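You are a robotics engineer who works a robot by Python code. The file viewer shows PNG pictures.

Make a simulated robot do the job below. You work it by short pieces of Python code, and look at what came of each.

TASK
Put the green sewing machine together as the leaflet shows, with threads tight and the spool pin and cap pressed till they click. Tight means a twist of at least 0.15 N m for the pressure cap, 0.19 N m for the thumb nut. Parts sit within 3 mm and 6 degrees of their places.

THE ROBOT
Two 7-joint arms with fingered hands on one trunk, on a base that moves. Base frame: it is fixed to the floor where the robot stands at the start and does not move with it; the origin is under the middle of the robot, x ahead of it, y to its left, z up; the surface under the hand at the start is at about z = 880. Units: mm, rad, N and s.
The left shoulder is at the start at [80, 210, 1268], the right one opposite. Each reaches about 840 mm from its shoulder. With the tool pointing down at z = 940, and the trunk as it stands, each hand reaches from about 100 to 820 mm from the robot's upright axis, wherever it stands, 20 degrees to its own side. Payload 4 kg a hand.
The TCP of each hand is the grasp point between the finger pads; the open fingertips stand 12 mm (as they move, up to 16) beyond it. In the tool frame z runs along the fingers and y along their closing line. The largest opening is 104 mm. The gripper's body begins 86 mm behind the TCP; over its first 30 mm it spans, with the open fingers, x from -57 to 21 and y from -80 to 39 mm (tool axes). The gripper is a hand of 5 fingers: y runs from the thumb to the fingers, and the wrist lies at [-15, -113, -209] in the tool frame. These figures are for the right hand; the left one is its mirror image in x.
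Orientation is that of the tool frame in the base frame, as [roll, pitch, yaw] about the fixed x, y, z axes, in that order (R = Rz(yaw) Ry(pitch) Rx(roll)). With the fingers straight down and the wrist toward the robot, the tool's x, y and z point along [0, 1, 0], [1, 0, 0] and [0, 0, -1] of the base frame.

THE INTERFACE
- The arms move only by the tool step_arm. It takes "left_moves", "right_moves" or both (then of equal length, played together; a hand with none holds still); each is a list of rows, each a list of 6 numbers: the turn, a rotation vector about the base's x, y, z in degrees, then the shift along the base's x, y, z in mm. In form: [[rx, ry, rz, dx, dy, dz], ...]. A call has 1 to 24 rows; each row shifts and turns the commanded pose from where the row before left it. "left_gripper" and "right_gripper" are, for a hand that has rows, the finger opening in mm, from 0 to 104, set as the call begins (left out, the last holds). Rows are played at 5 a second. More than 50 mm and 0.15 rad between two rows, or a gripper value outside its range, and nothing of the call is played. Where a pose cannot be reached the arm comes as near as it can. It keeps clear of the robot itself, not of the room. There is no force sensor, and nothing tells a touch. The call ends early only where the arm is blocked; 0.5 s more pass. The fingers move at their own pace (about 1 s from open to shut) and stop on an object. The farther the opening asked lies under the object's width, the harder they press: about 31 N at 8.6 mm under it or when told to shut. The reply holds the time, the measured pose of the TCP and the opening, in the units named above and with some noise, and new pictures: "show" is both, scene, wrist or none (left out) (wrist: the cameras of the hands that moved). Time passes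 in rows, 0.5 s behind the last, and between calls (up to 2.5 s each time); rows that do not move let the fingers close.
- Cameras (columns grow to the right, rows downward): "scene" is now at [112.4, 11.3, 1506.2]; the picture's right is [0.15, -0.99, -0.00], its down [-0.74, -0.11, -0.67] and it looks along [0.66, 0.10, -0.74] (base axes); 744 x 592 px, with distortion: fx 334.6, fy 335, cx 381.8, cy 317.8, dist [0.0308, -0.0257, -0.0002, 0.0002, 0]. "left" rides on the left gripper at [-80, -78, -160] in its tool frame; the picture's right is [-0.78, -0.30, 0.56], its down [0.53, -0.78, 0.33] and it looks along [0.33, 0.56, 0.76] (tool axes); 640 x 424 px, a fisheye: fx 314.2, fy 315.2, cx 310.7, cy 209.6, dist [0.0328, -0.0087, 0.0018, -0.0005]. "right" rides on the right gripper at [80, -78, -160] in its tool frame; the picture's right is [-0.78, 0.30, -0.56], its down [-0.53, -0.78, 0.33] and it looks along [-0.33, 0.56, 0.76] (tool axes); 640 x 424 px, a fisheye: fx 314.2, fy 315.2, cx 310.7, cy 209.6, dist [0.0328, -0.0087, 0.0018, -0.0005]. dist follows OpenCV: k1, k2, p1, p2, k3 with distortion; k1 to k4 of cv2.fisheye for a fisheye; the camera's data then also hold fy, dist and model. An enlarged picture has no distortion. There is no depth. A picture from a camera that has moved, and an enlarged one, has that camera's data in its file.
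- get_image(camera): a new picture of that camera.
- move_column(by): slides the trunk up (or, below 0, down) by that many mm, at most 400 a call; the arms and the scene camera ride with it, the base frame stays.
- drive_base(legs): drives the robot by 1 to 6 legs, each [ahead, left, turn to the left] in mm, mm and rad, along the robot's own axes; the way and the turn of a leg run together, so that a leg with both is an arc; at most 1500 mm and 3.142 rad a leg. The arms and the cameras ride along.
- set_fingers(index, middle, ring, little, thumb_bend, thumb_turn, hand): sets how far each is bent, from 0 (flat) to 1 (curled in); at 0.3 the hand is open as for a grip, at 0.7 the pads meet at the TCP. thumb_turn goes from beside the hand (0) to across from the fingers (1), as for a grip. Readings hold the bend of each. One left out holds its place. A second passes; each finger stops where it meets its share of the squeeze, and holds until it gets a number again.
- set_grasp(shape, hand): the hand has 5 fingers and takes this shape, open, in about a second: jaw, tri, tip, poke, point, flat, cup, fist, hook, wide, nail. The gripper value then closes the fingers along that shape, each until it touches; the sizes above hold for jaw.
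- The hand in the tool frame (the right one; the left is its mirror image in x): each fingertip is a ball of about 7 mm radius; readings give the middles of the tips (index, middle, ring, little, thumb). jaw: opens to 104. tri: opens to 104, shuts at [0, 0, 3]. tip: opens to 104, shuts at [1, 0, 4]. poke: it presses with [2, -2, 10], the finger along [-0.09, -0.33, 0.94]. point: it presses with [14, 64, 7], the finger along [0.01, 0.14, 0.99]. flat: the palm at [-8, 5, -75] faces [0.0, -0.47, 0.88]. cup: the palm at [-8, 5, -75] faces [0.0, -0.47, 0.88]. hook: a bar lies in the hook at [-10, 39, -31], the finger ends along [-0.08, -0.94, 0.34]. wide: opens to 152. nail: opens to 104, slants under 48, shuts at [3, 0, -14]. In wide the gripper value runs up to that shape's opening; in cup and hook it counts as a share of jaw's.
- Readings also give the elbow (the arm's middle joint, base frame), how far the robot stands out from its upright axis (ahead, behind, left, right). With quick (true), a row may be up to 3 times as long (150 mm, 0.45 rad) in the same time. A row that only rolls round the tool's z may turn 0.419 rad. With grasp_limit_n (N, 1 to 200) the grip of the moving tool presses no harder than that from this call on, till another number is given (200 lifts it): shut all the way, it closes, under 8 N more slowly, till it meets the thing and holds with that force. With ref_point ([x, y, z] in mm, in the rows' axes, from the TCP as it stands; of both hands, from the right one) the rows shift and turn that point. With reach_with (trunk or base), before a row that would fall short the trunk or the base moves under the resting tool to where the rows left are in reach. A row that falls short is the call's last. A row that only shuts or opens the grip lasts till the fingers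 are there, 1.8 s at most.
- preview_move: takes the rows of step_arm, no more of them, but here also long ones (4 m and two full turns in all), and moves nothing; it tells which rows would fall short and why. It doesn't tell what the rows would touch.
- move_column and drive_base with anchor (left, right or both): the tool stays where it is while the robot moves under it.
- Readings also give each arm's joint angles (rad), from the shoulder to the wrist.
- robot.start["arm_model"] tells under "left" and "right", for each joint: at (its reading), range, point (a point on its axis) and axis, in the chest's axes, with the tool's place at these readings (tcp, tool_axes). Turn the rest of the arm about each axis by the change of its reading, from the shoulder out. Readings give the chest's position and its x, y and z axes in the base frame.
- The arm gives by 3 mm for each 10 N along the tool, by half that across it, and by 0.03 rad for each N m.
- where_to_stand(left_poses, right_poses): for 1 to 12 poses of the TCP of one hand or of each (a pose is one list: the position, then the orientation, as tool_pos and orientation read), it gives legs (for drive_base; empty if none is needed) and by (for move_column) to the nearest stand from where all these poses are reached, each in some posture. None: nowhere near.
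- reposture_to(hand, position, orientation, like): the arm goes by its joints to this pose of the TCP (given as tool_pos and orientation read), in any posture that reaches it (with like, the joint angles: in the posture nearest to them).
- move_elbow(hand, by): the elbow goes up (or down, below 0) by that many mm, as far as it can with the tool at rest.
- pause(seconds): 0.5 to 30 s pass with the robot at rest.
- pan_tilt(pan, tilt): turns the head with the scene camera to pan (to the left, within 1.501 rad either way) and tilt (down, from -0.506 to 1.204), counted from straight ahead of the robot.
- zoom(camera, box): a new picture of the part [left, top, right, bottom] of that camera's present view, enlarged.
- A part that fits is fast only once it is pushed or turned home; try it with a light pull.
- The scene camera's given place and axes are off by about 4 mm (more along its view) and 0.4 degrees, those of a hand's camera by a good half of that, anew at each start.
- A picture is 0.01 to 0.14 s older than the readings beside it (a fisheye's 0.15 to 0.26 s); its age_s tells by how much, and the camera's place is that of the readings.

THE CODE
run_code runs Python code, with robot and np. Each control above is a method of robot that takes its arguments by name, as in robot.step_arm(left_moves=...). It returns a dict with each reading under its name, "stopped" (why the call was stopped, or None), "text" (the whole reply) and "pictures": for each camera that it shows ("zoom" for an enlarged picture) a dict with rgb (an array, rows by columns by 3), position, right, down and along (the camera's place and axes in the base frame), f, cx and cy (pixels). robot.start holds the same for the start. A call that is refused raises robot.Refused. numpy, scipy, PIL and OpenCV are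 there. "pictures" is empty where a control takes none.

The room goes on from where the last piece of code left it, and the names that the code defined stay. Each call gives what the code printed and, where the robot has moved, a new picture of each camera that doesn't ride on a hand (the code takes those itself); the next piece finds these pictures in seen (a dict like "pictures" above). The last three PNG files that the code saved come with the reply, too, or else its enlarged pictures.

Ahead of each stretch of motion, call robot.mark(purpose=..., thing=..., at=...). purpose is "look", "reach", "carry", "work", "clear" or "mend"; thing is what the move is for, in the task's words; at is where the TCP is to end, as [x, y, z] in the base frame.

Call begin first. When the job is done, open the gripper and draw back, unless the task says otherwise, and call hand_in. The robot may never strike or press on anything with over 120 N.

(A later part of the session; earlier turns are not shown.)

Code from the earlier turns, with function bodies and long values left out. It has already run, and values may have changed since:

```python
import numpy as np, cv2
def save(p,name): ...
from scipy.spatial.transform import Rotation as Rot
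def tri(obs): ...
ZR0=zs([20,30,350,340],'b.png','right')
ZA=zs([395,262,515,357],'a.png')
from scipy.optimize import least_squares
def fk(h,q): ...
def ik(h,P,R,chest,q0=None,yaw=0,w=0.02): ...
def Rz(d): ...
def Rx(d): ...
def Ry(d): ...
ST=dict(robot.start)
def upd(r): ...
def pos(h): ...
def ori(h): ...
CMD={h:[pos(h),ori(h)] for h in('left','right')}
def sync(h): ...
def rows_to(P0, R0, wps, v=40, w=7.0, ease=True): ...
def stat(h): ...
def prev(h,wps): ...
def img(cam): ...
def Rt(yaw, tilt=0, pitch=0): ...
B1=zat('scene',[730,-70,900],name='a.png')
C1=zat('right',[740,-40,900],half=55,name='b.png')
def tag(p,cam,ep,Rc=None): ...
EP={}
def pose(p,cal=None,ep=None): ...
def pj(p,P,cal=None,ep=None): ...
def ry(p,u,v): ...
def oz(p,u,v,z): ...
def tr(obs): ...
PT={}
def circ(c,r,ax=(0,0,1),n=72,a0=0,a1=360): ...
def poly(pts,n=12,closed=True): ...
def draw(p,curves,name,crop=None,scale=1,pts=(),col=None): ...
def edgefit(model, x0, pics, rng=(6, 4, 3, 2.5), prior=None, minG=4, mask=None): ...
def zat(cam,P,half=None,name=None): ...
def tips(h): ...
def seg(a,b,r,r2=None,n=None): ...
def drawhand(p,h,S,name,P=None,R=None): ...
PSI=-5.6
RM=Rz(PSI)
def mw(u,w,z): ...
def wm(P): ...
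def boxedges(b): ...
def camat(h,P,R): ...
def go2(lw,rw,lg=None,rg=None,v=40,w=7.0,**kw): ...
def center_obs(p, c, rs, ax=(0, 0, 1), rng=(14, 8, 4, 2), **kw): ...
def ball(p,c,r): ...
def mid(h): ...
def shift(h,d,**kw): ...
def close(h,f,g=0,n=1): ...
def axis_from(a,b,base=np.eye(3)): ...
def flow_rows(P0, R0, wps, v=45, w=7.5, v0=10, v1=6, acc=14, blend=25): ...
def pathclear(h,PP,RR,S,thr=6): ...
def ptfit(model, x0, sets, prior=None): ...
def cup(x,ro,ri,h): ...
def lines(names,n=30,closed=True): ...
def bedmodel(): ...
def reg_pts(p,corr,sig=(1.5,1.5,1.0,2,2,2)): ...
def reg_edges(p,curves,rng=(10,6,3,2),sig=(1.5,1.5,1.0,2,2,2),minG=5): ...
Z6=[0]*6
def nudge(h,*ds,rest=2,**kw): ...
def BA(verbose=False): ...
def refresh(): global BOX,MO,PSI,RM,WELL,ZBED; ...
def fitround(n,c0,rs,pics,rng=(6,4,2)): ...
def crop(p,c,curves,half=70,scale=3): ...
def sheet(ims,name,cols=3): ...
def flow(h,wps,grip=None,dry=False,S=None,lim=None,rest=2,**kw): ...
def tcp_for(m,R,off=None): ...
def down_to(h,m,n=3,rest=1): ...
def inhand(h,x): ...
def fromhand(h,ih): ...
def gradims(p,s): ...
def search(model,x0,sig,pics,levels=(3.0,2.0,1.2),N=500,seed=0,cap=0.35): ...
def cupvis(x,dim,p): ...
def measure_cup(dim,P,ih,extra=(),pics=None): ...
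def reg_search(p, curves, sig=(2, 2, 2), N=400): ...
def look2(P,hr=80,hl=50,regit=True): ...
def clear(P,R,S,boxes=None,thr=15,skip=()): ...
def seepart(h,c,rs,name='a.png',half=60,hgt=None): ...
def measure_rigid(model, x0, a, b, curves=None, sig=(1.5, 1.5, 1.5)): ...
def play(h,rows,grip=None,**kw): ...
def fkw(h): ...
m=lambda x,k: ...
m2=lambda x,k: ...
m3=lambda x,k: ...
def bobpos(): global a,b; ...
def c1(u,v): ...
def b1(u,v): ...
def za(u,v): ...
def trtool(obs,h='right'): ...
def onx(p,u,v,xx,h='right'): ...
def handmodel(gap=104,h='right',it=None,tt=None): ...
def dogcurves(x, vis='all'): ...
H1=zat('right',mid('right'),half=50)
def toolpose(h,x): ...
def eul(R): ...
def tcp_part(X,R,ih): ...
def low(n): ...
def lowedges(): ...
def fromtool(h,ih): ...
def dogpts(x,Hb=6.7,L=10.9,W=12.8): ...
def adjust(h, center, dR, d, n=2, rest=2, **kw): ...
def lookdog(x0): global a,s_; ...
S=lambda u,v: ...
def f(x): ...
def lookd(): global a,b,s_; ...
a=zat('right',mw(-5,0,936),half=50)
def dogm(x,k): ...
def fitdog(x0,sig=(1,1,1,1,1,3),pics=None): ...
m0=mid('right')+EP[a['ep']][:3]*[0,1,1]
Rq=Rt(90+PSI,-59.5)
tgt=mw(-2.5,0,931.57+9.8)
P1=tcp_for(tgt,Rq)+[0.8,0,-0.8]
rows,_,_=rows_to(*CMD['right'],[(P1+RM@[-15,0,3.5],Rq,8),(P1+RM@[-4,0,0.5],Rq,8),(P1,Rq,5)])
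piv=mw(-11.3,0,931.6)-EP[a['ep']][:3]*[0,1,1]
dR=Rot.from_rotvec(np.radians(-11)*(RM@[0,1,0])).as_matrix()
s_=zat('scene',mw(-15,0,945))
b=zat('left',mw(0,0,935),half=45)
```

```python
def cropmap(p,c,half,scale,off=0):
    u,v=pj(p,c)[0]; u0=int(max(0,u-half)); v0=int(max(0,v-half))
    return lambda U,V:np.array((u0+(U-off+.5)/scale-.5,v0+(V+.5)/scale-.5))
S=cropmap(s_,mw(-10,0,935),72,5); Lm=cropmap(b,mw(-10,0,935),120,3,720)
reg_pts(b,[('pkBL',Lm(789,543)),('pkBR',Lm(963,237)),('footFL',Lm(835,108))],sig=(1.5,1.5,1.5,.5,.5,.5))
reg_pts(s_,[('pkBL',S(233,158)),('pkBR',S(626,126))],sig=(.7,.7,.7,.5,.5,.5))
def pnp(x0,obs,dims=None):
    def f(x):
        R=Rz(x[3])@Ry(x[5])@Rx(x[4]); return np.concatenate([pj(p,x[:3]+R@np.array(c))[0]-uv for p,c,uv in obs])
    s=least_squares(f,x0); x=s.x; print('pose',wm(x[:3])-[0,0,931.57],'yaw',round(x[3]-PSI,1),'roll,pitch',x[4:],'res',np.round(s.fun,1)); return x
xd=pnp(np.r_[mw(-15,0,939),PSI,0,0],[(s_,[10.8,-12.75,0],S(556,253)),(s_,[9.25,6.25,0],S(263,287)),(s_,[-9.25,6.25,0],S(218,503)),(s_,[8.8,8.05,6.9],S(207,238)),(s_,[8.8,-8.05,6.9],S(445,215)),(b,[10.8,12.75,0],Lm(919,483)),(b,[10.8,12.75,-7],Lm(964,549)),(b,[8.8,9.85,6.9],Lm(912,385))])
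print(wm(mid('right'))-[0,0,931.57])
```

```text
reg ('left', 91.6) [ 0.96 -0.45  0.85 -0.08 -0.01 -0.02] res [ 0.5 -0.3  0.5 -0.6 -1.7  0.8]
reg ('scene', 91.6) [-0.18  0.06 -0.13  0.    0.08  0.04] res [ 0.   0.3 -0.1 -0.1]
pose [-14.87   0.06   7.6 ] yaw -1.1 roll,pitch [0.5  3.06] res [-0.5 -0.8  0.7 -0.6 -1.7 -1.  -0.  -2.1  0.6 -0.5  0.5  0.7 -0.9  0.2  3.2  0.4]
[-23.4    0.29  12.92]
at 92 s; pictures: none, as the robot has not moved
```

```python
play('right',[Z6],grip=28); stat('right')
Rq=Rt(90+PSI-1.0,-64)
P1=tcp_for(mw(-14.9,0,931.57+12.3),Rq)+[1.0,0,-0.5]
rows,_,_=rows_to(*CMD['right'],[(P1,Rq,4)],w=3.5)
play('right',rows+[Z6]*2); stat('right')
def lookd(c=None):
    global a,s_,b
    c=mw(-10,0,935) if c is None else c
    a=zat('right',mw(-5,0,936),half=50); s_=zat('scene',mw(-15,0,945)); b=zat('left',mw(0,0,935),half=45)
    x=search(lambda x,k:[c-x for c in lowedges()],[0,0,0],[0.5,1.5,1.5],[a],N=200); EP[a['ep']]=np.r_[x,0,0,0]
    print(wm(mid('right')+EP[a['ep']][:3])-[0,0,931.57])
    T=tips('right')+EP[a['ep']][:3]
    draw(a,lowedges()+[ball(a,T[0],7),ball(a,T[4],7)],'a.png')
    sheet([crop(s_,c,[np.vstack(bedmodel()[4:]),ball(s_,T[0],7),ball(s_,T[4],7)],half=72,scale=5),crop(b,c,[],half=120,scale=3)],'b.png',2)
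lookd()
```

```text
right t 93.1 pos [654.4 363.7 946.2] dev [-1.6  -0.23  1.08] rot dev [-0.14  0.04 -0.16] gap 25.2
right t 94.3 pos [663.6 361.  944.8] dev [-0.79 -0.96 -0.37] rot dev [-0.03  0.06  0.31] gap 25.1
search [-0.29 -1.76 -0.29] 140.2
[-14.22  -3.21  11.34]
at 94 s; pictures: scene, a.png, b.png
```

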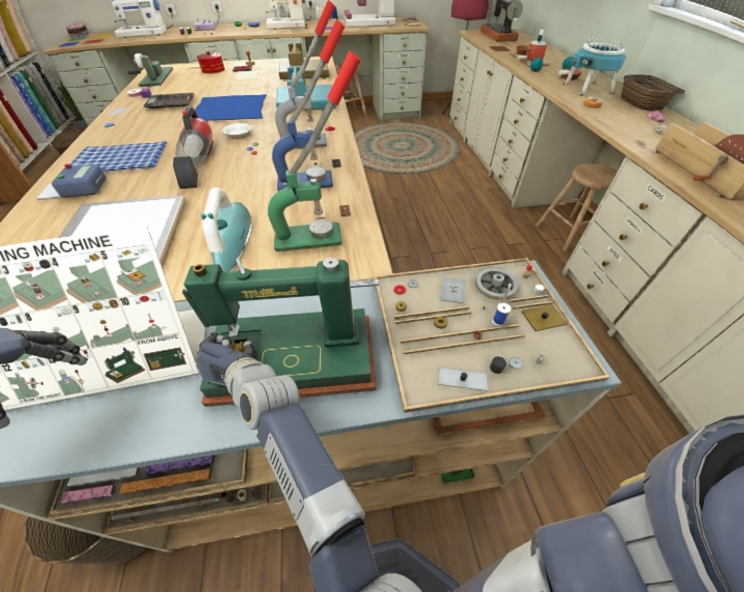

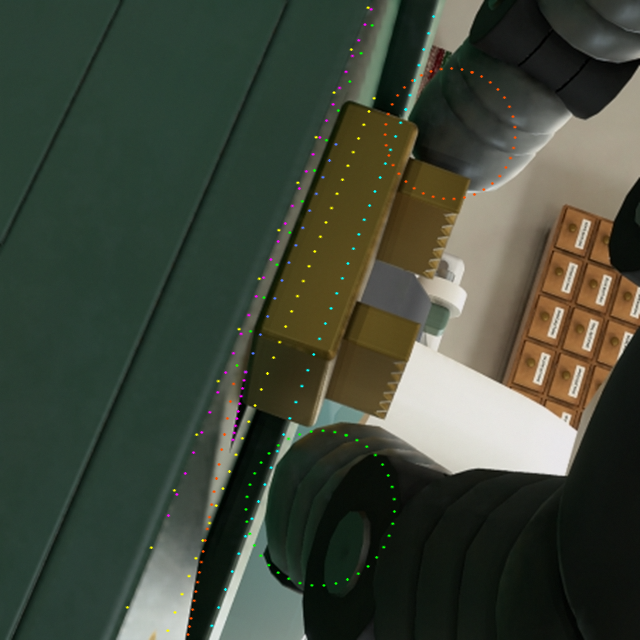

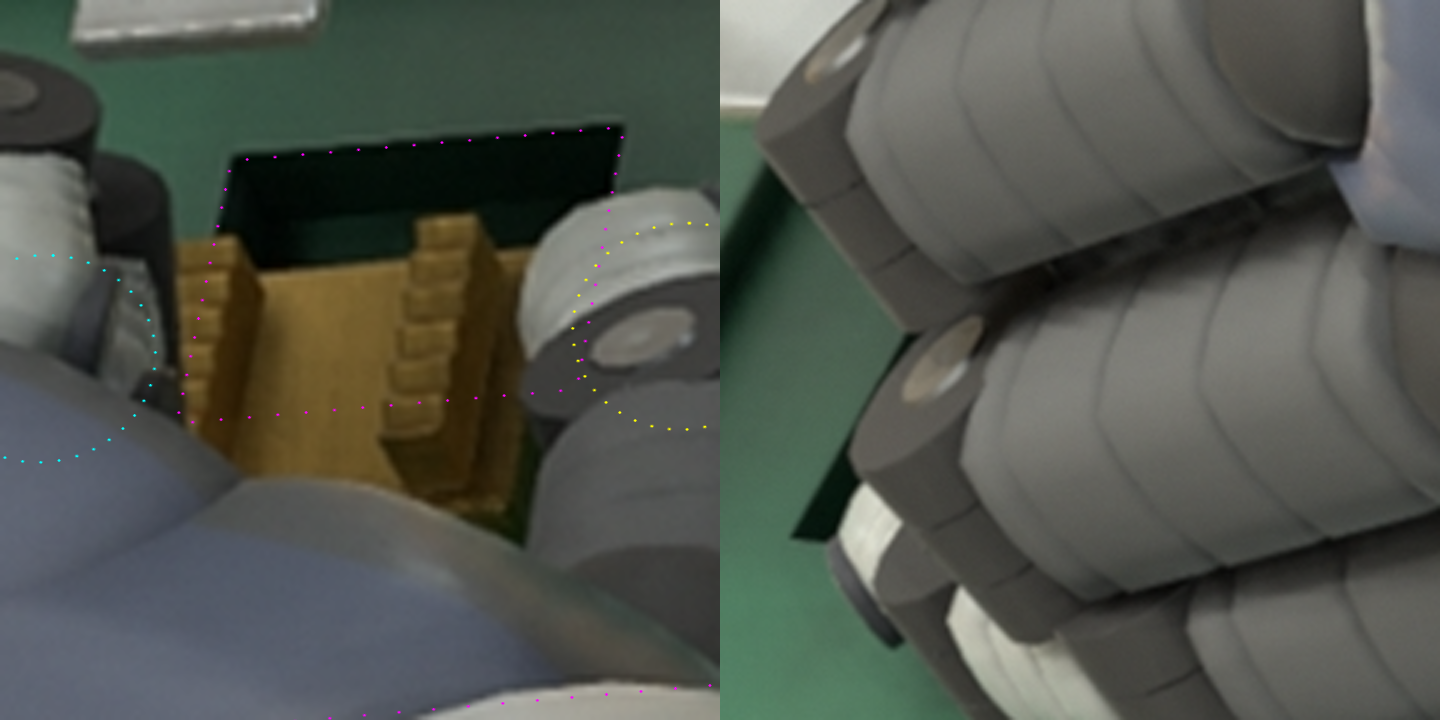

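```python
nudge('right',RM@[-2.8,0.6,0.3],rest=0)
close('right',5)
robot.mark(purpose='carry',thing='feed dog',at=list(mw(-3,0,941)))
nudge('right',RM@[0,0,2.3],RM@[7,0,0.2],RM@[5,0,0],RM@[2,0,0],rest=2)
lookd(mw(0,0,935)); print(ST['right_fingertips'][0],ST['right_fingertips'][4])
```

```text
right t 94.8 pos [660.8 362.8 944.9] dev [-0.86 -0.03 -0.57] rot dev [-0.03  0.06  0.31] gap 25.1
right t 95.9 pos [661.1 362.  945.8] dev [-0.56 -0.83  0.33] rot dev [-0.05 -0.05  0.25] gap 12.4
tips [-1.0, 14.0, 4.5] [-0.5, -17.6, 3.5] mid [664.8  359.77 944.73]
right t 97.3 pos [674.2 361.5 947. ] dev [-1.39  0.05 -0.97] rot dev [-0.15 -0.04  0.27] gap 11.9
search [ 0.23 -1.73 -0.96] 136.0
[-2.99 -2.24 12.32]
[1.1, 14.3, 5.1] [-0.5, -17.6, 3.5]
at 97 s; pictures: scene, a.png, b.png
```

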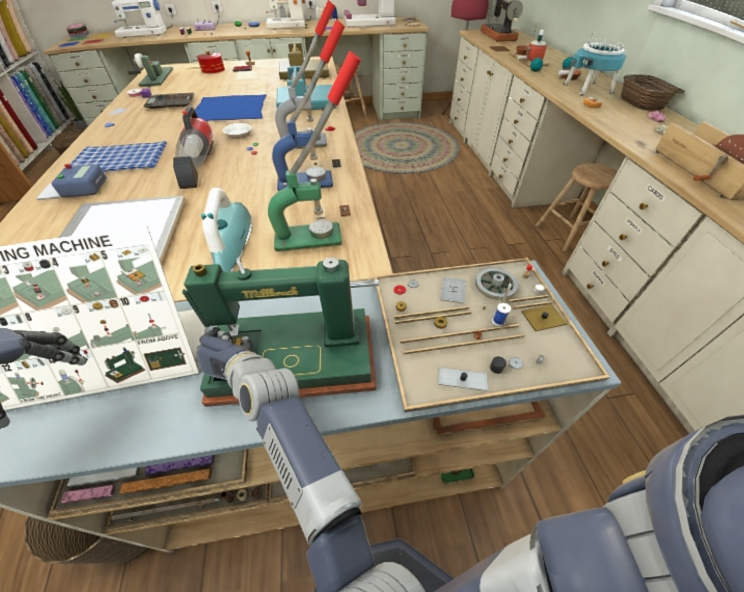

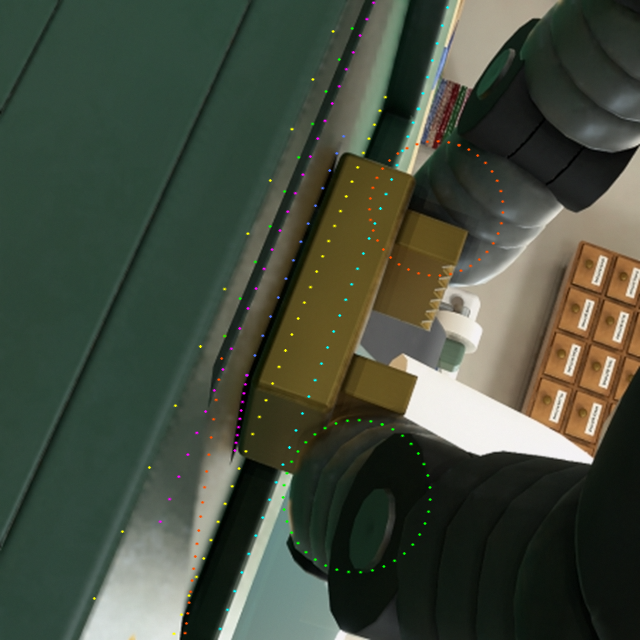

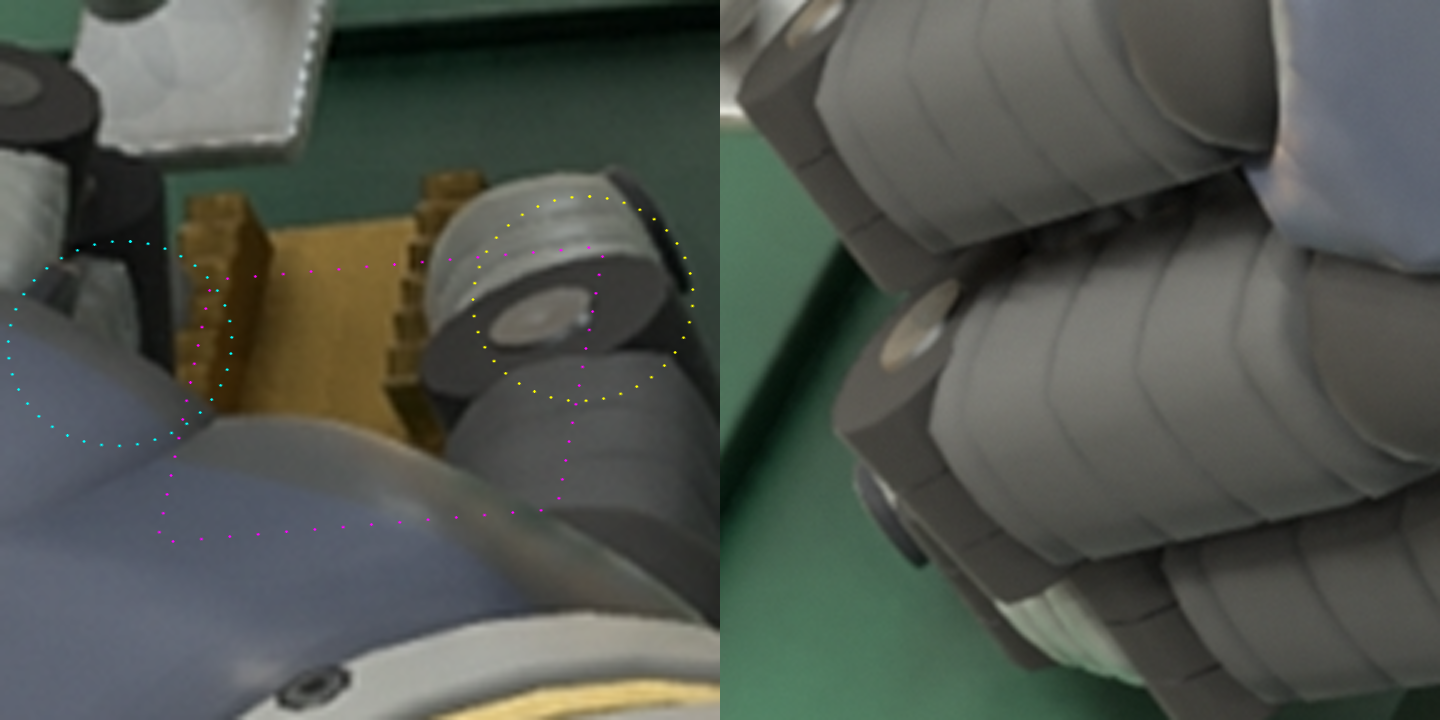

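```python
S=cropmap(s_,mw(0,0,935),72,5)
reg_edges(s_,lines(['recBL','recBR','recFR'],50,closed=False)+[np.linspace(PT['footFL'],PT['footFR'],14)],rng=(3,2),sig=(0.7,0.7,0.5,1,1,1))
reg_pts(a,[('pkBR',(232.5,457)),('recBL',(409,119)),(low('recBL'),(386,108)),('pkFL',(336,153))],sig=(1.5,2,1.5,1,1,1))
xd=pnp(np.r_[mw(-1,0,939),PSI,0,0],[(s_,[9.25,6.25,0],S(273,243)),(s_,[8.8,8.05,6.9],S(213,198)),(s_,[8.8,-8.05,6.9],S(452,174)),(s_,[-9.25,-6.25,6.0],S(385,383)),(a,[-10.8,12.75,0],(415,177)),(a,[-10.8,12.75,-7.2],(344,152)),(a,[-10.8,-12.75,0],(329,408)),(a,[-10.8,-12.75,-7.2],(256,383)),(a,[10.8,-12.75,-7.2],(241,454))])
```

```text
reg ('scene', 97.3) [-0.09  0.07 -0.03  0.05  0.21  0.09] med 0.16 n 51
reg ('right', 97.3) [-4.46 -1.8  -0.59  0.24  0.1  -0.49] res [-1.5  0.2  3.1  1.  -6.4  0.3  1.4 -3.3]
pose [-2.51 -0.59  8.31] yaw 0.4 roll,pitch [-0.58  0.75] res [ 1.1  1.3  0.8 -0.3  0.7  0.1  1.3  2.4 -3.5  1.8  1.   3.2  0.2 -0.7  1.7 -1.3  1.6 -3.2]
at 97 s; pictures: none, as the robot has not moved
```

```python
nudge('right',RM@[2.4,0.7,0],Z6,RM@[0,0,-1.8],rest=2)
lookd(mw(0,0,935)); print(ST['right_fingertips'][0],ST['right_fingertips'][4])
```

```text
right t 98.4 pos [678.2 361.8 945.3] dev [ 0.15 -0.11 -0.87] rot dev [-0.15  0.13  0.22] gap 11.9
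search [ 0.58 -4.42  1.67] 119.5
[ 1.57 -4.19 13.24]
[1.1, 14.3, 5.1] [-0.5, -17.6, 3.5]
at 98 s; pictures: scene, a.png, b.png
```

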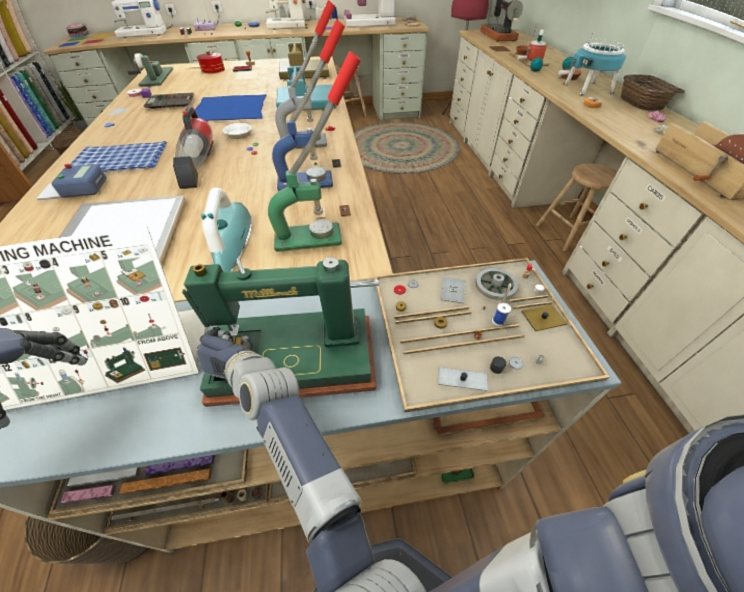

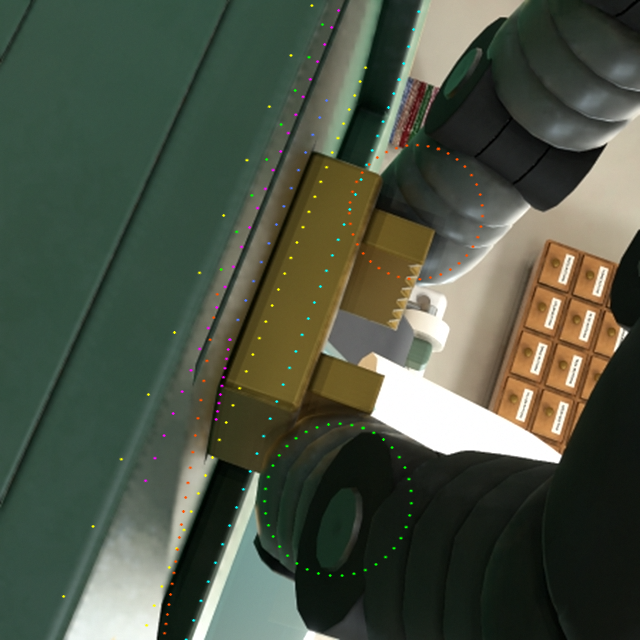

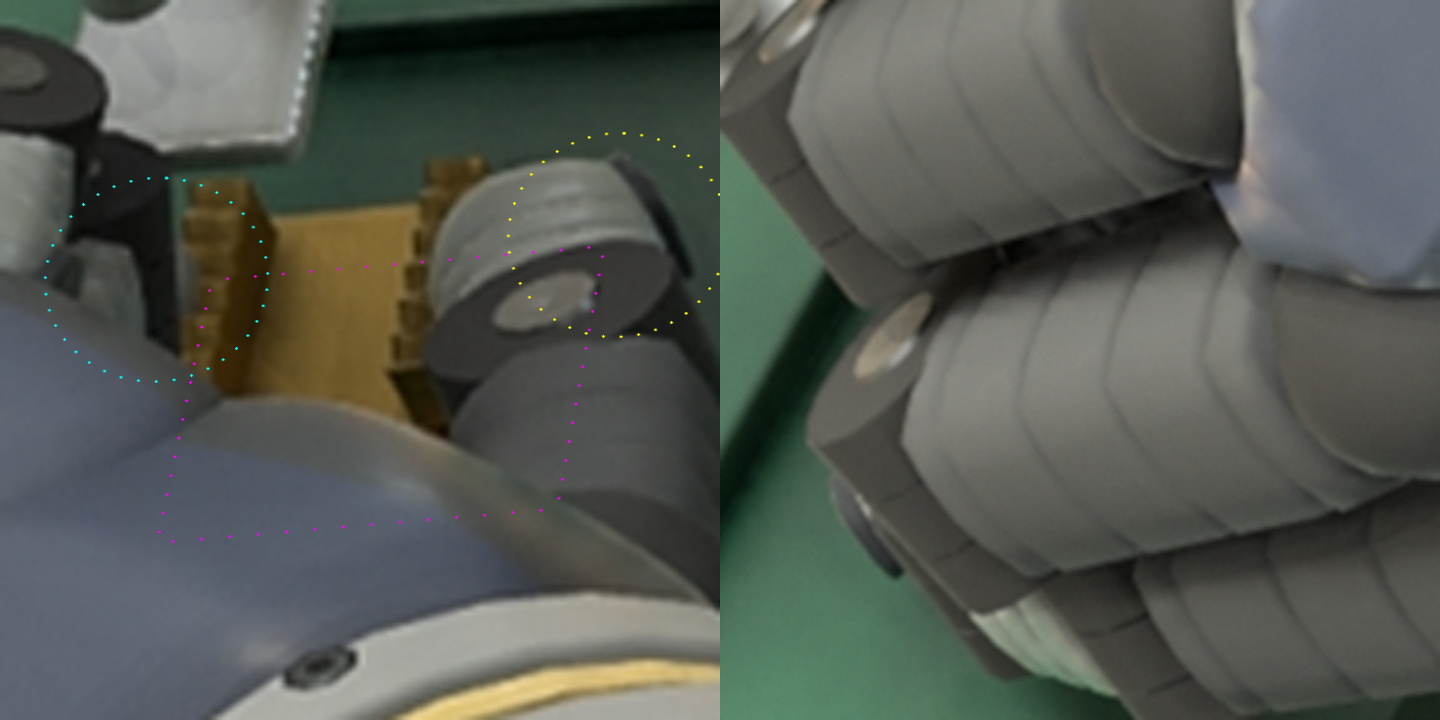

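```python
nudge('right',RM@[-0.1,0.2,-1.2],RM@[0,0,-1.3],rest=2)
lookd(mw(0,0,935)); print(ST['right_fingertips'][0],ST['right_fingertips'][4]); save(a,'a.png')
```

```text
right t 99.7 pos [678.  361.7 944.2] dev [ 0.03 -0.42  0.53] rot dev [-0.15  0.13  0.22] gap 13.9
search [ 0.23 -3.89  0.33] 129.6
[ 0.98 -3.82 10.8 ]
[1.1, 14.3, 5.1] [-0.5, -17.6, 3.5]
at 100 s; pictures: scene, b.png, a.png
```

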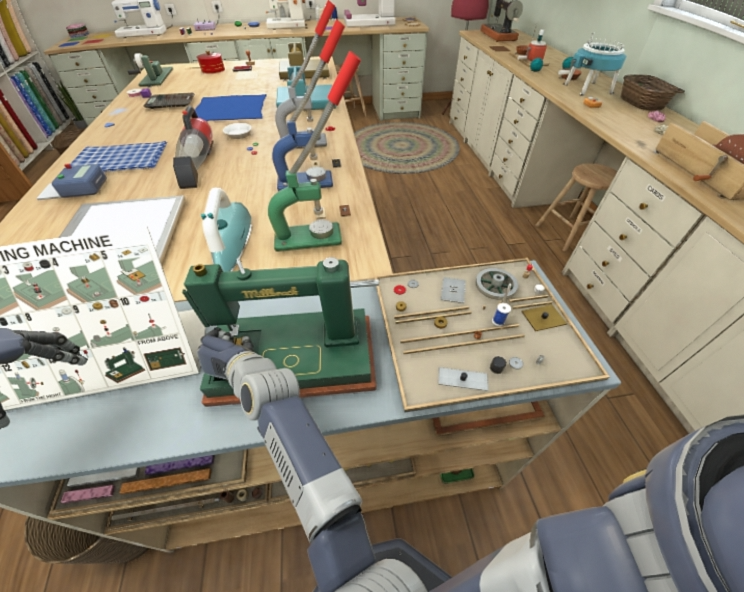

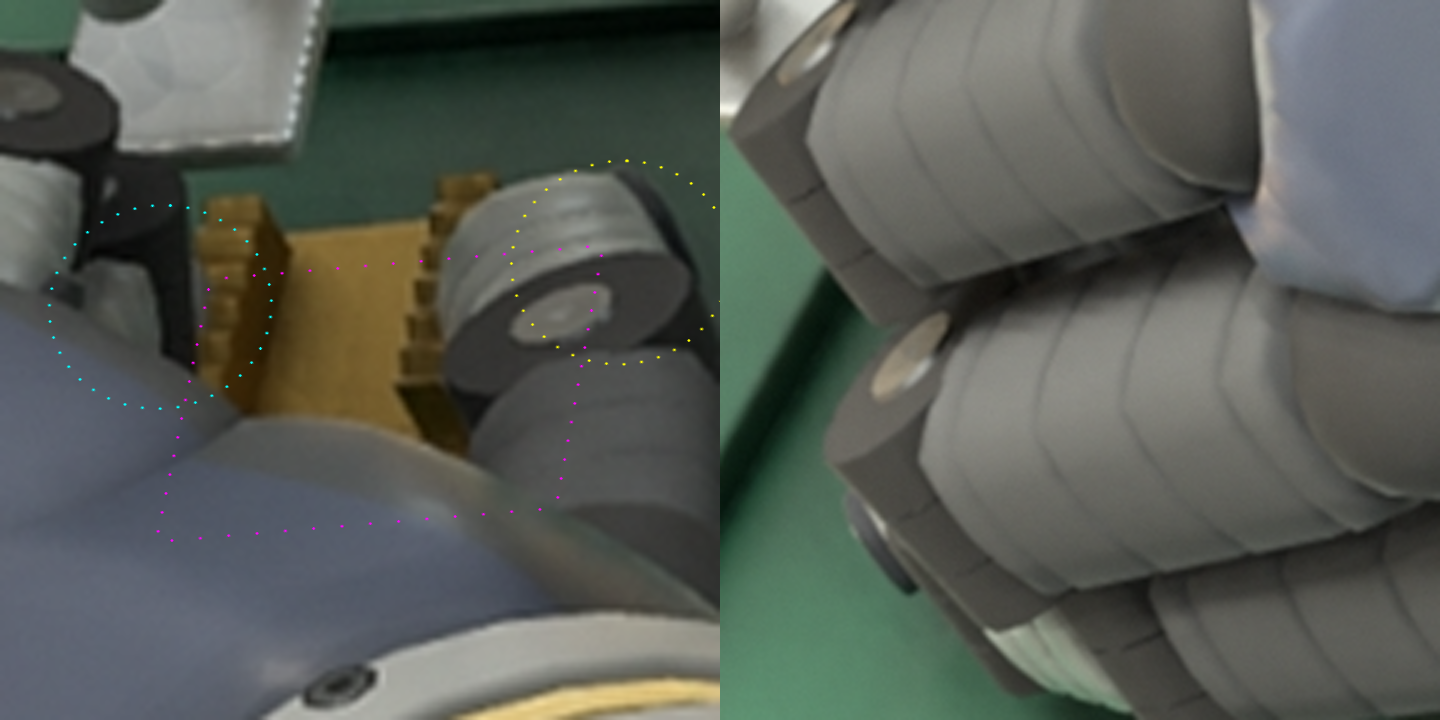

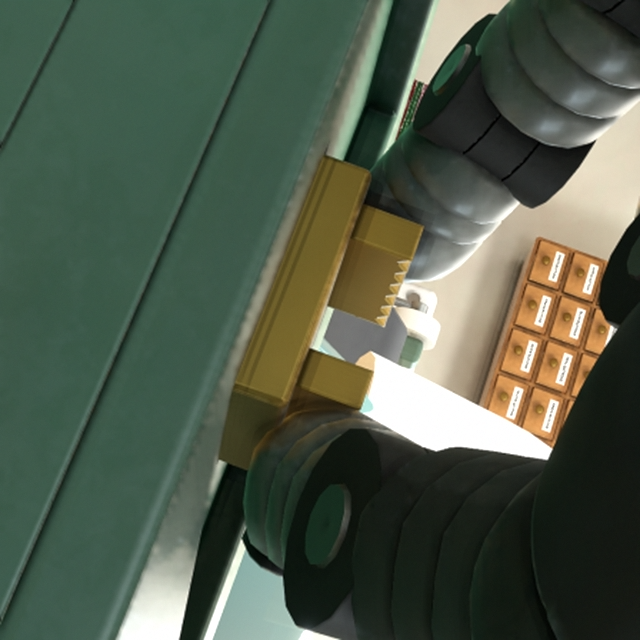

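```python
nudge('right',RM@[0,0,-1.8],rest=0)
robot.mark(purpose='clear',thing='feed dog',at=list(mw(-45,0,955)))
play('right',[Z6],grip=30); stat('right')
nudge('right',RM@[-5,0,4],RM@[-18,0,5],RM@[-20,0,4],rest=2)
lookd(mw(0,0,935)); save(a,'a.png')
```

```text
right t 100.1 pos [677.5 361.3 943.4] dev [-0.47 -0.82  1.53] rot dev [-0.15  0.13  0.22] gap 14.4
right t 101.6 pos [677.3 361.4 943.5] dev [-0.67 -0.72  1.63] rot dev [-0.15  0.13  0.22] gap 31.0
right t 102.9 pos [633.5 365.3 955.2] dev [-1.68 -1.07  0.33] rot dev [-0.15  0.13  0.22] gap 31.2
search [-0.51  0.18 -0.53] 221.1
[-44.59   0.3   22.01]
at 103 s; pictures: scene, b.png, a.png
```

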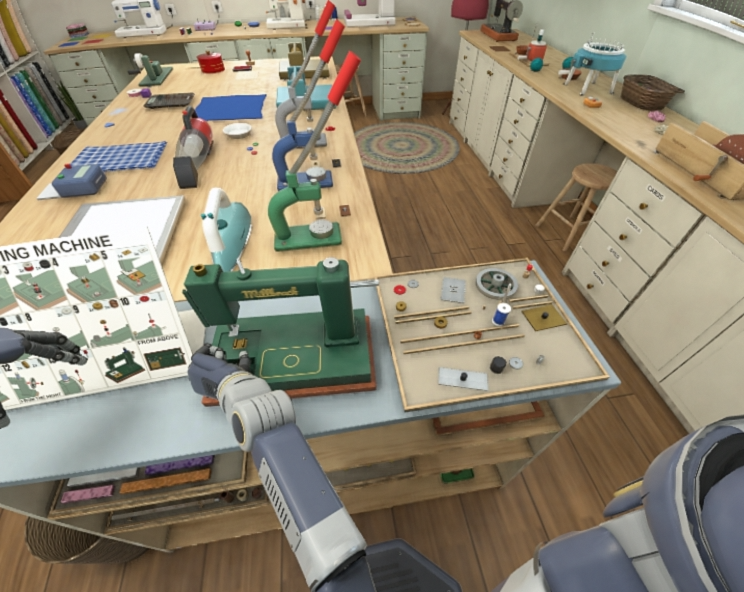

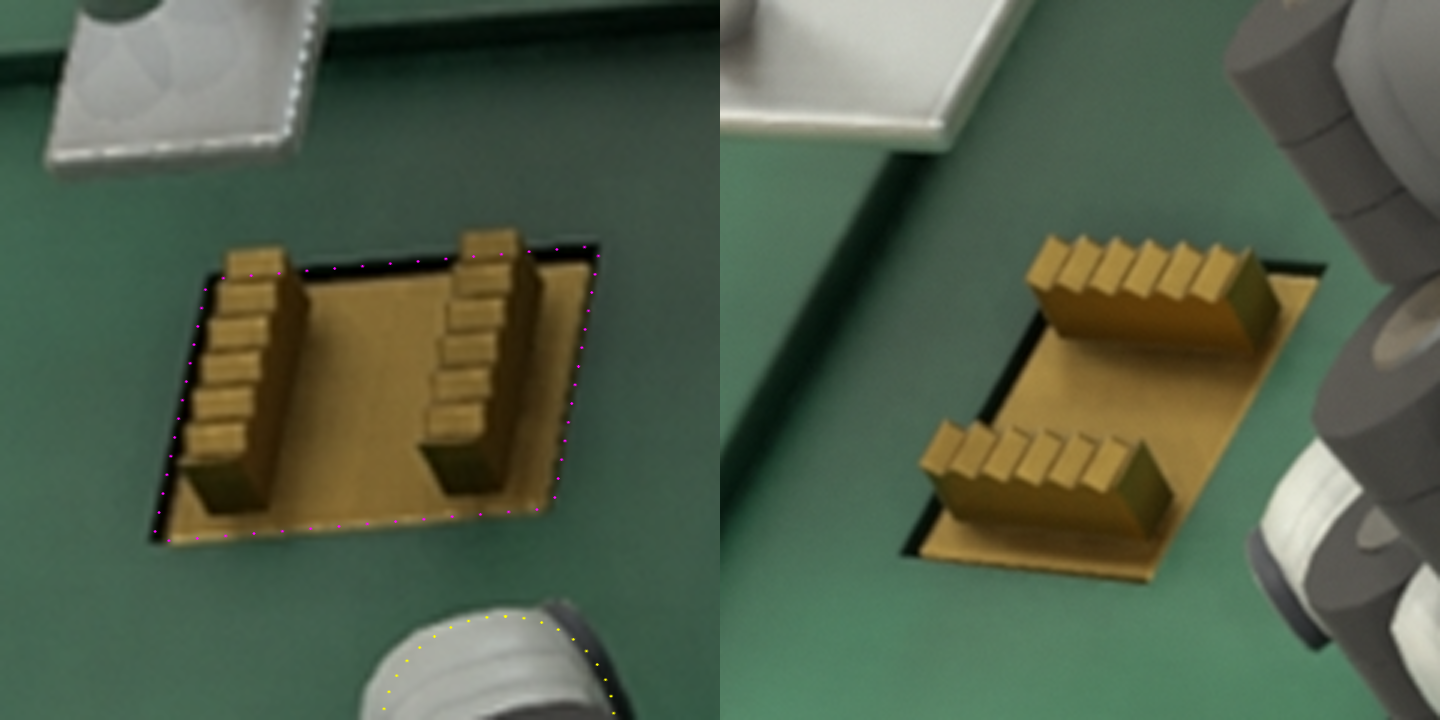

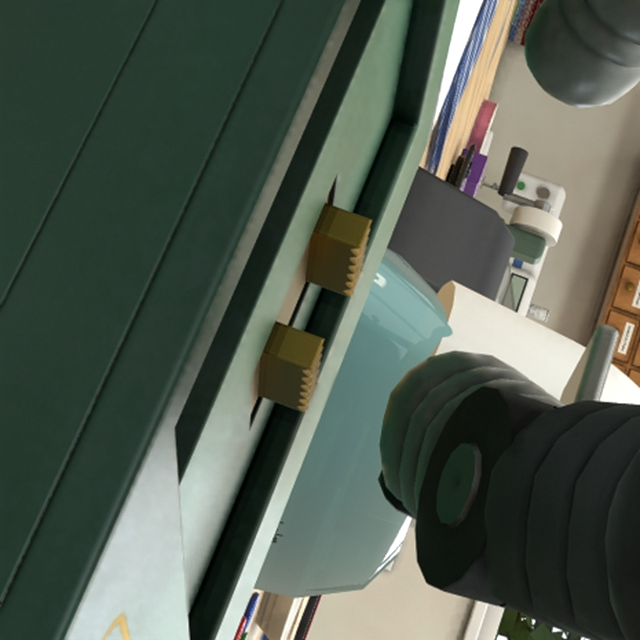

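```python
N1=zat('scene',[777,-150,892],name='a.png')
def rect(c,yaw,L,W,n=20,dz=0): 
    R=Rz(yaw); P=[np.array(c)+R@[a_*L/2,b_*W/2,dz] for a_,b_ in((-1,-1),(-1,1),(1,1),(1,-1))]
    return [np.linspace(p+(q-p)*0.04,q+(p-q)*0.04,n) for p,q in zip(P,P[1:]+P[:1])]
def npm(x,k=0):
    c=np.r_[x[:2],x[8]]; out=rect(c,x[2],x[3],x[4])
    for s in(1,-1): out+=rect(c+Rz(x[2])@[0,s*x[7],0],x[2],x[5],x[6],n=8)
    return out
xn=edgefit(npm,[777.5,-150.6,66.8,57,81.4,20.5,5,8.1,892.2],[N1,B1,ZA,ZR0],rng=(4,3,2),prior=[5,5,5,5,5,5,5,5,1])
sheet([crop(p,np.r_[xn[:2],892],npm(xn)+rect(np.r_[xn[:2],889.5],xn[2],xn[3],xn[4]),half=100,scale=4) for p in (N1,ZA)],'a.png',2)
sheet([crop(H1,PT['npc'],[],half=100,scale=4),crop(C1,PT['npc'],[],half=100,scale=4)],'b.png',2)
```

```text
fit [ 776.74 -150.1    66.88   57.44   81.96   19.75    5.39    8.06  893.65] med res 0.25 n 585
Traceback (most recent call last):
  File "code104", line 11, in <module>
    sheet([crop(H1,PT['npc'],[],half=100,scale=4),crop(C1,PT['npc'],[],half=100,scale=4)],'b.png',2)
           ~~~~^^^^^^^^^^^^^^^^^^^^^^^^^^^^^^^^^^
  File "code43", line 14, in crop
    u,v=pj(p,c)[0]; im=draw(p,curves,None,crop=(max(0,u-half),max(0,v-half),max(0,u-half)+2*half,max(0,v-half)+2*half),scale=scale)
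                       ~~~~^^^^^^^^^^^^^^^^^^^^^^^^^^^^^^^^^^^^^^^^^^^^^^^^^^^^^^^^^^^^^^^^^^^^^^^^^^^^^^^^^^^^^^^^^^^^^^^^^^^^^^^^
  File "code19", line 44, in draw
    if scale!=1: im=cv2.resize(im,None,fx=scale,fy=scale,interpolation=cv2.INTER_CUBIC)
                    ~~~~~~~~~~^^^^^^^^^^^^^^^^^^^^^^^^^^^^^^^^^^^^^^^^^^^^^^^^^^^^^^^^^
cv2.error: OpenCV(4.12.0) /io/opencv/modules/imgproc/src/resize.cpp:4208: error: (-215:Assertion failed) !ssize.empty() in function 'resize'
at 103 s; pictures: a.png
```

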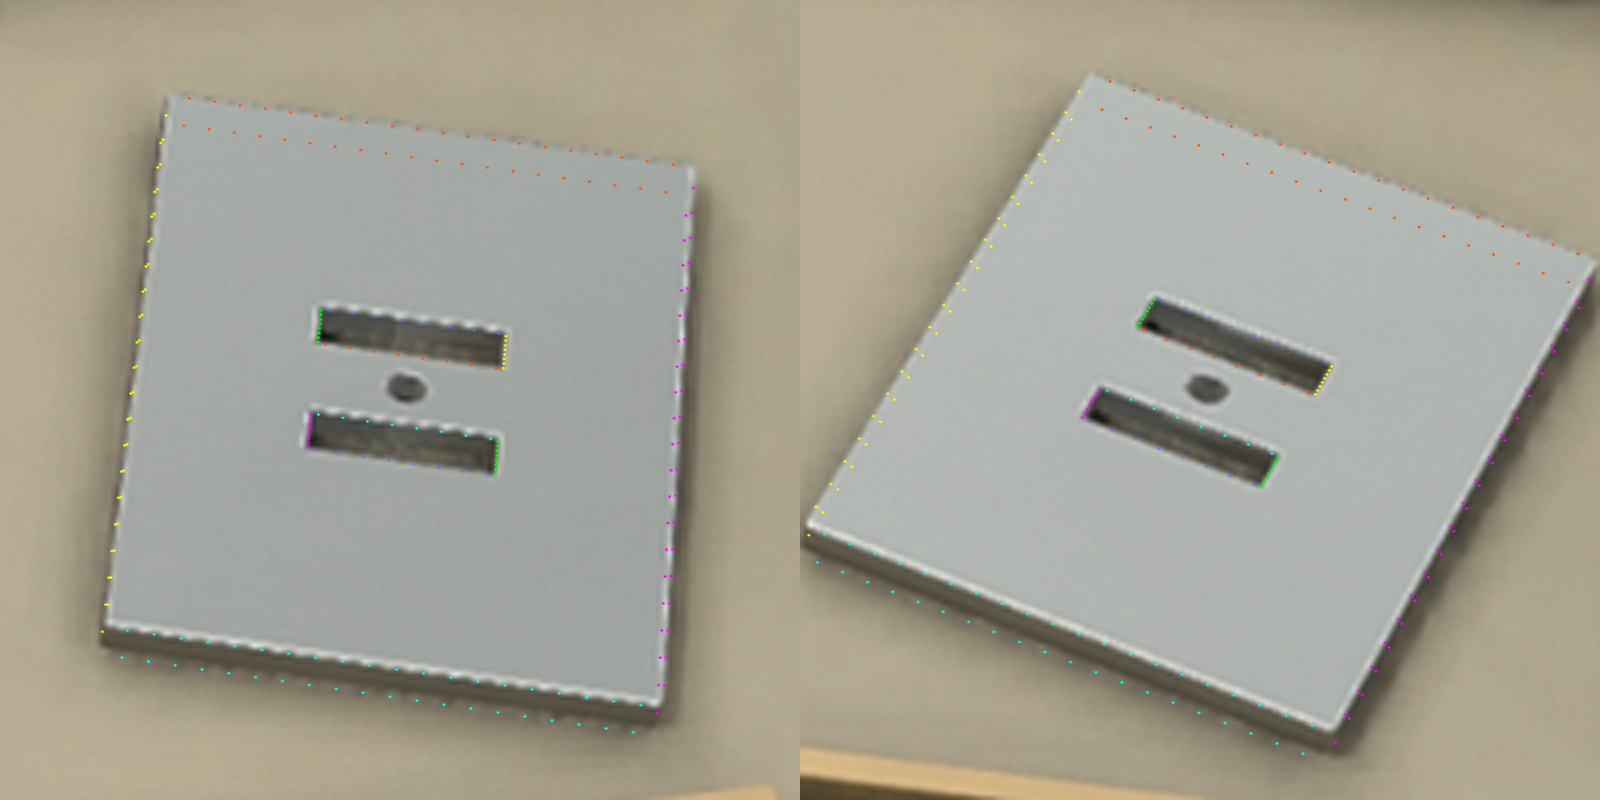

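```python
robot.mark(purpose='reach',thing='needle plate',at=[777,-150,897])
NP=np.array([777.3,-150.3,892.8]); NYAW=66.9
Rn=Rt(NYAW,0)
wp=[([565,335,985],None),([555,110,1005],Rt(72,-35)),([700,-110,990],Rt(NYAW,-8)),([*NP[:2],950],Rn),([*NP[:2],925],Rn)]
flow('right',wp,grip=68,dry=True)
prev('right',wp+[([*NP[:2],897],Rn),([*NP[:2],897],Rt(15)),([*NP[:2],897],Rt(-40)),([705,-148,905],Rt(-40)),([705,-148,940],Rt(5,-25)),([705,-148,899],Rt(50,-50))])
flow('right',wp[:3],grip=68,rest=0,v1=35)
r=upd(robot.set_grasp(shape='nail',hand='right')); print(ST['right_fingertips'],ST['right_finger_gap'])
flow('right',wp[3:],grip=68); print(ST['right_fingertips'],ST['right_finger_gap'])
H1=zat('right',NP+[0,0,15],half=100,name='a.png'); H2=zat('scene',NP+[0,0,25],name='b.png')
```

```text
rows 19 near {}
right hand would fall short: row 11, 12, 13, 14, 15, 16, 17, 18 (row 11: joint 1 at its end (1 is at the shoulder); short by 27.0 mm and 0.052 rad; the last pose is in reach with the trunk moved by -50.0 mm; with reach_with the robot looks for a place from which the rows are in reach)
right hand would fall short: row 3, 4, 5, 6, 7, 8, 9, 10, 11 (row 3: joint 1 at its end (1 is at the shoulder); short by 226.0 mm and 0.419 rad; another posture of the arm reaches the last pose; with reach_with the robot looks for a place from which the rows are in reach)
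right fingertips at the last pose, as now bent (base frame): [[721.0, -133.0, 897.0], [678.0, -130.0, 936.0], [679.0, -136.0, 955.0], [680.0, -139.0, 967.0], [692.0, -168.0, 898.0]]
rows 15 near {}
right t 106.4 pos [ 572.6   75.2 1006.5] dev [-127.4  185.2   16.5] rot dev [ -8.22 -21.67   4.19] gap 68.1
[[0.2, 58.5, 2.1], [-8.1, -1.9, -47.5], [-24.4, -6.9, -54.5], [-35.7, -8.8, -62.3], [-0.5, -58.6, 2.1]] 92.9
rows 6 near {}
right t 108.1 pos [ 572.8   75.5 1006.4] dev [-204.5  225.8   81.4] rot dev [-11.09 -29.14   4.14] gap 75.4
[[-0.2, 41.5, 1.3], [-8.1, -1.9, -47.5], [-24.4, -6.9, -54.5], [-35.7, -8.8, -62.3], [-1.1, -43.1, 4.3]] 75.4
at 108 s; pictures: scene, a.png, b.png
```

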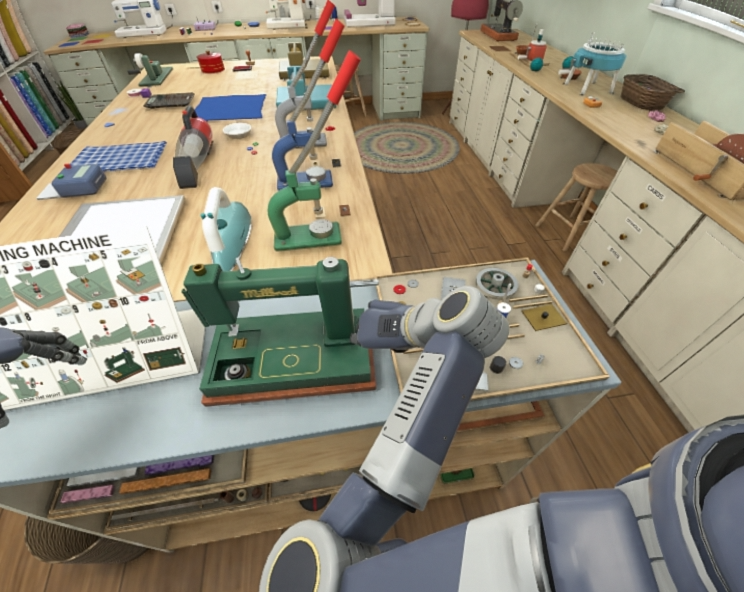

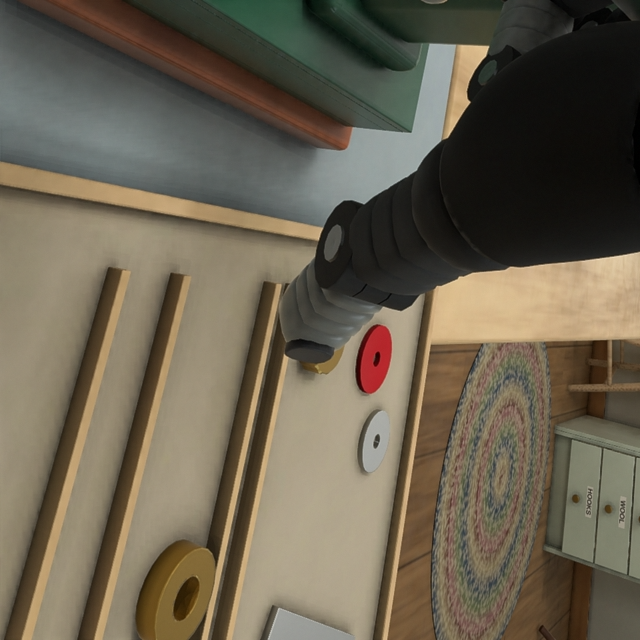

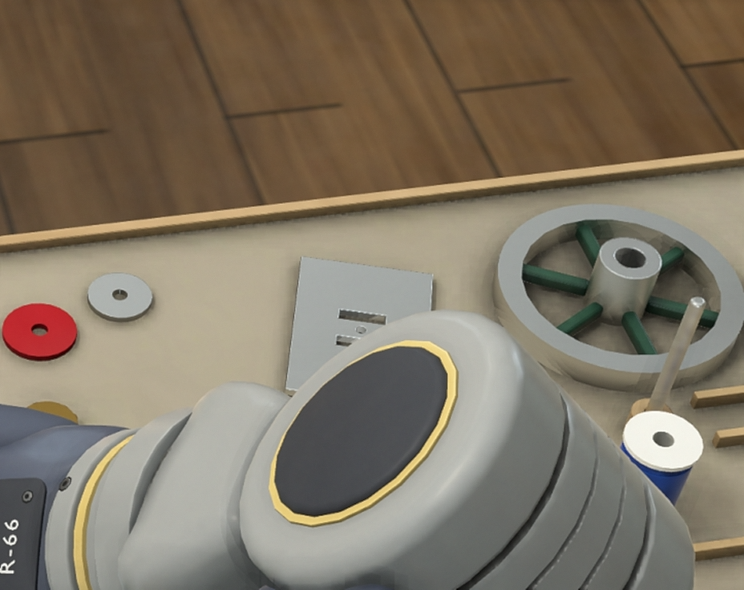

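```python
print(ST['text'])
sync('right')
CH=np.array(ST['chest position'])
for q0 in ([0.6,0.9,-1.0,1.3,0.9,-1.2,-1.0],[0.9,1.1,-0.8,1.2,1.1,-1.4,-1.2]):
    for P,R in (([*NP[:2],950],Rn),([*NP[:2],897],Rn),([*NP[:2],897],Rt(-40)),([705,-148,899],Rt(50,-50)),(pos('right'),ori('right'))):
        q,e=ik('right',P,R,CH,np.array(q0)); print(np.round(q,2),round(e,1),CH+fk('right',q)[2][3])
```

```text
clock: 108.1
left_tool_pos: [561.2, 599.3, 1051.9]
left_orientation: [3.139, 0.0, 0.905]
left_finger_gap: 103.8
left_shape: jaw
left_bend: [0.3, 0.3, 0.3, 0.3, 0.3, 0.97]
left_fingertips: [[-6.2, 57.0, 3.4], [11.0, 58.9, 4.6], [27.5, 59.6, 0.2], [42.7, 57.4, -19.4], [-0.1, -58.9, 1.7]]
left_joint angles: [1.384, 1.059, -0.923, 1.473, 1.412, -1.628, -0.782]
left_elbow: [224.3, 628.5, 1109.4]
right_tool_pos: [572.8, 75.5, 1006.4]
right_orientation: [3.14, 0.544, 2.812]
right_finger_gap: 75.4
right_shape: nail
right_bend: [0.44, 0.93, 0.95, 0.96, 0.39, 0.99]
right_fingertips: [[-0.2, 41.5, 1.3], [-8.1, -1.9, -47.5], [-24.4, -6.9, -54.5], [-35.7, -8.8, -62.3], [-1.1, -43.1, 4.3]]
right_joint angles: [1.857, -0.983, -1.574, 2.091, -0.243, -1.621, -2.018]
right_elbow: [240.8, 204.3, 1099.4]
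right hand out of reach, approached as far as the arm can: row 1 (row 1: joint 1 at its end (1 is at the shoulder); short by 10.0 mm and 0.017 rad)
right joints allow a turn about the tool's z of: [1.047, 0.0]
trunk travel left (down, up): [-642.0, 198.0]
robot x, y, heading: [110.1, 168.6, -0.002]
stands out: [530.0, 270.0, 570.0, 293.0]
chest position: [114.0, 169.3, 1266.5]
chest axes: [[1.0, -0.003, -0.0019], [0.003, 1.0, -0.0017], [0.0019, 0.0017, 1.0]]
head pan, tilt: [-0.199, 0.869]
[ 0.38  1.37 -0.15  0.04  0.8  -1.42 -1.64] 6.4 [ 459.14 -150.92 1187.57]
[ 0.38  1.28 -0.03  0.04  0.7  -1.33 -1.7 ] 15.6 [ 452.99 -144.84 1162.68]
[ 0.28  0.81 -0.39  0.93 -0.16 -1.23  0.78] 0.0 [ 386.33 -104.39 1047.38]
[ 0.98  0.32 -0.88  1.53  0.47 -0.72 -1.36] 0.0 [ 224.29 -116.89  977.94]
[ 0.82  0.51 -1.17  2.08  0.56 -1.39 -0.76] 0.0 [ 272.6  -154.9  1001.04]
[ 0.38  1.37 -0.19  0.04  0.84 -1.41 -1.64] 6.4 [ 458.83 -151.77 1187.72]
[ 0.38  1.28 -0.02  0.04  0.69 -1.33 -1.7 ] 15.6 [ 453.09 -144.58 1162.67]
[ 0.34  0.83 -0.52  0.93 -0.08 -1.23  0.83] 0.0 [ 386.53 -119.72 1052.64]
[ 1.04  0.34 -0.96  1.53  0.47 -0.7  -1.32] 0.0 [ 223.21 -126.14  980.42]
[ 0.81  0.5  -1.16  2.08  0.56 -1.39 -0.77] 0.0 [ 271.8  -152.26  999.67]
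at 108 s; pictures: none, as the robot has not moved
```

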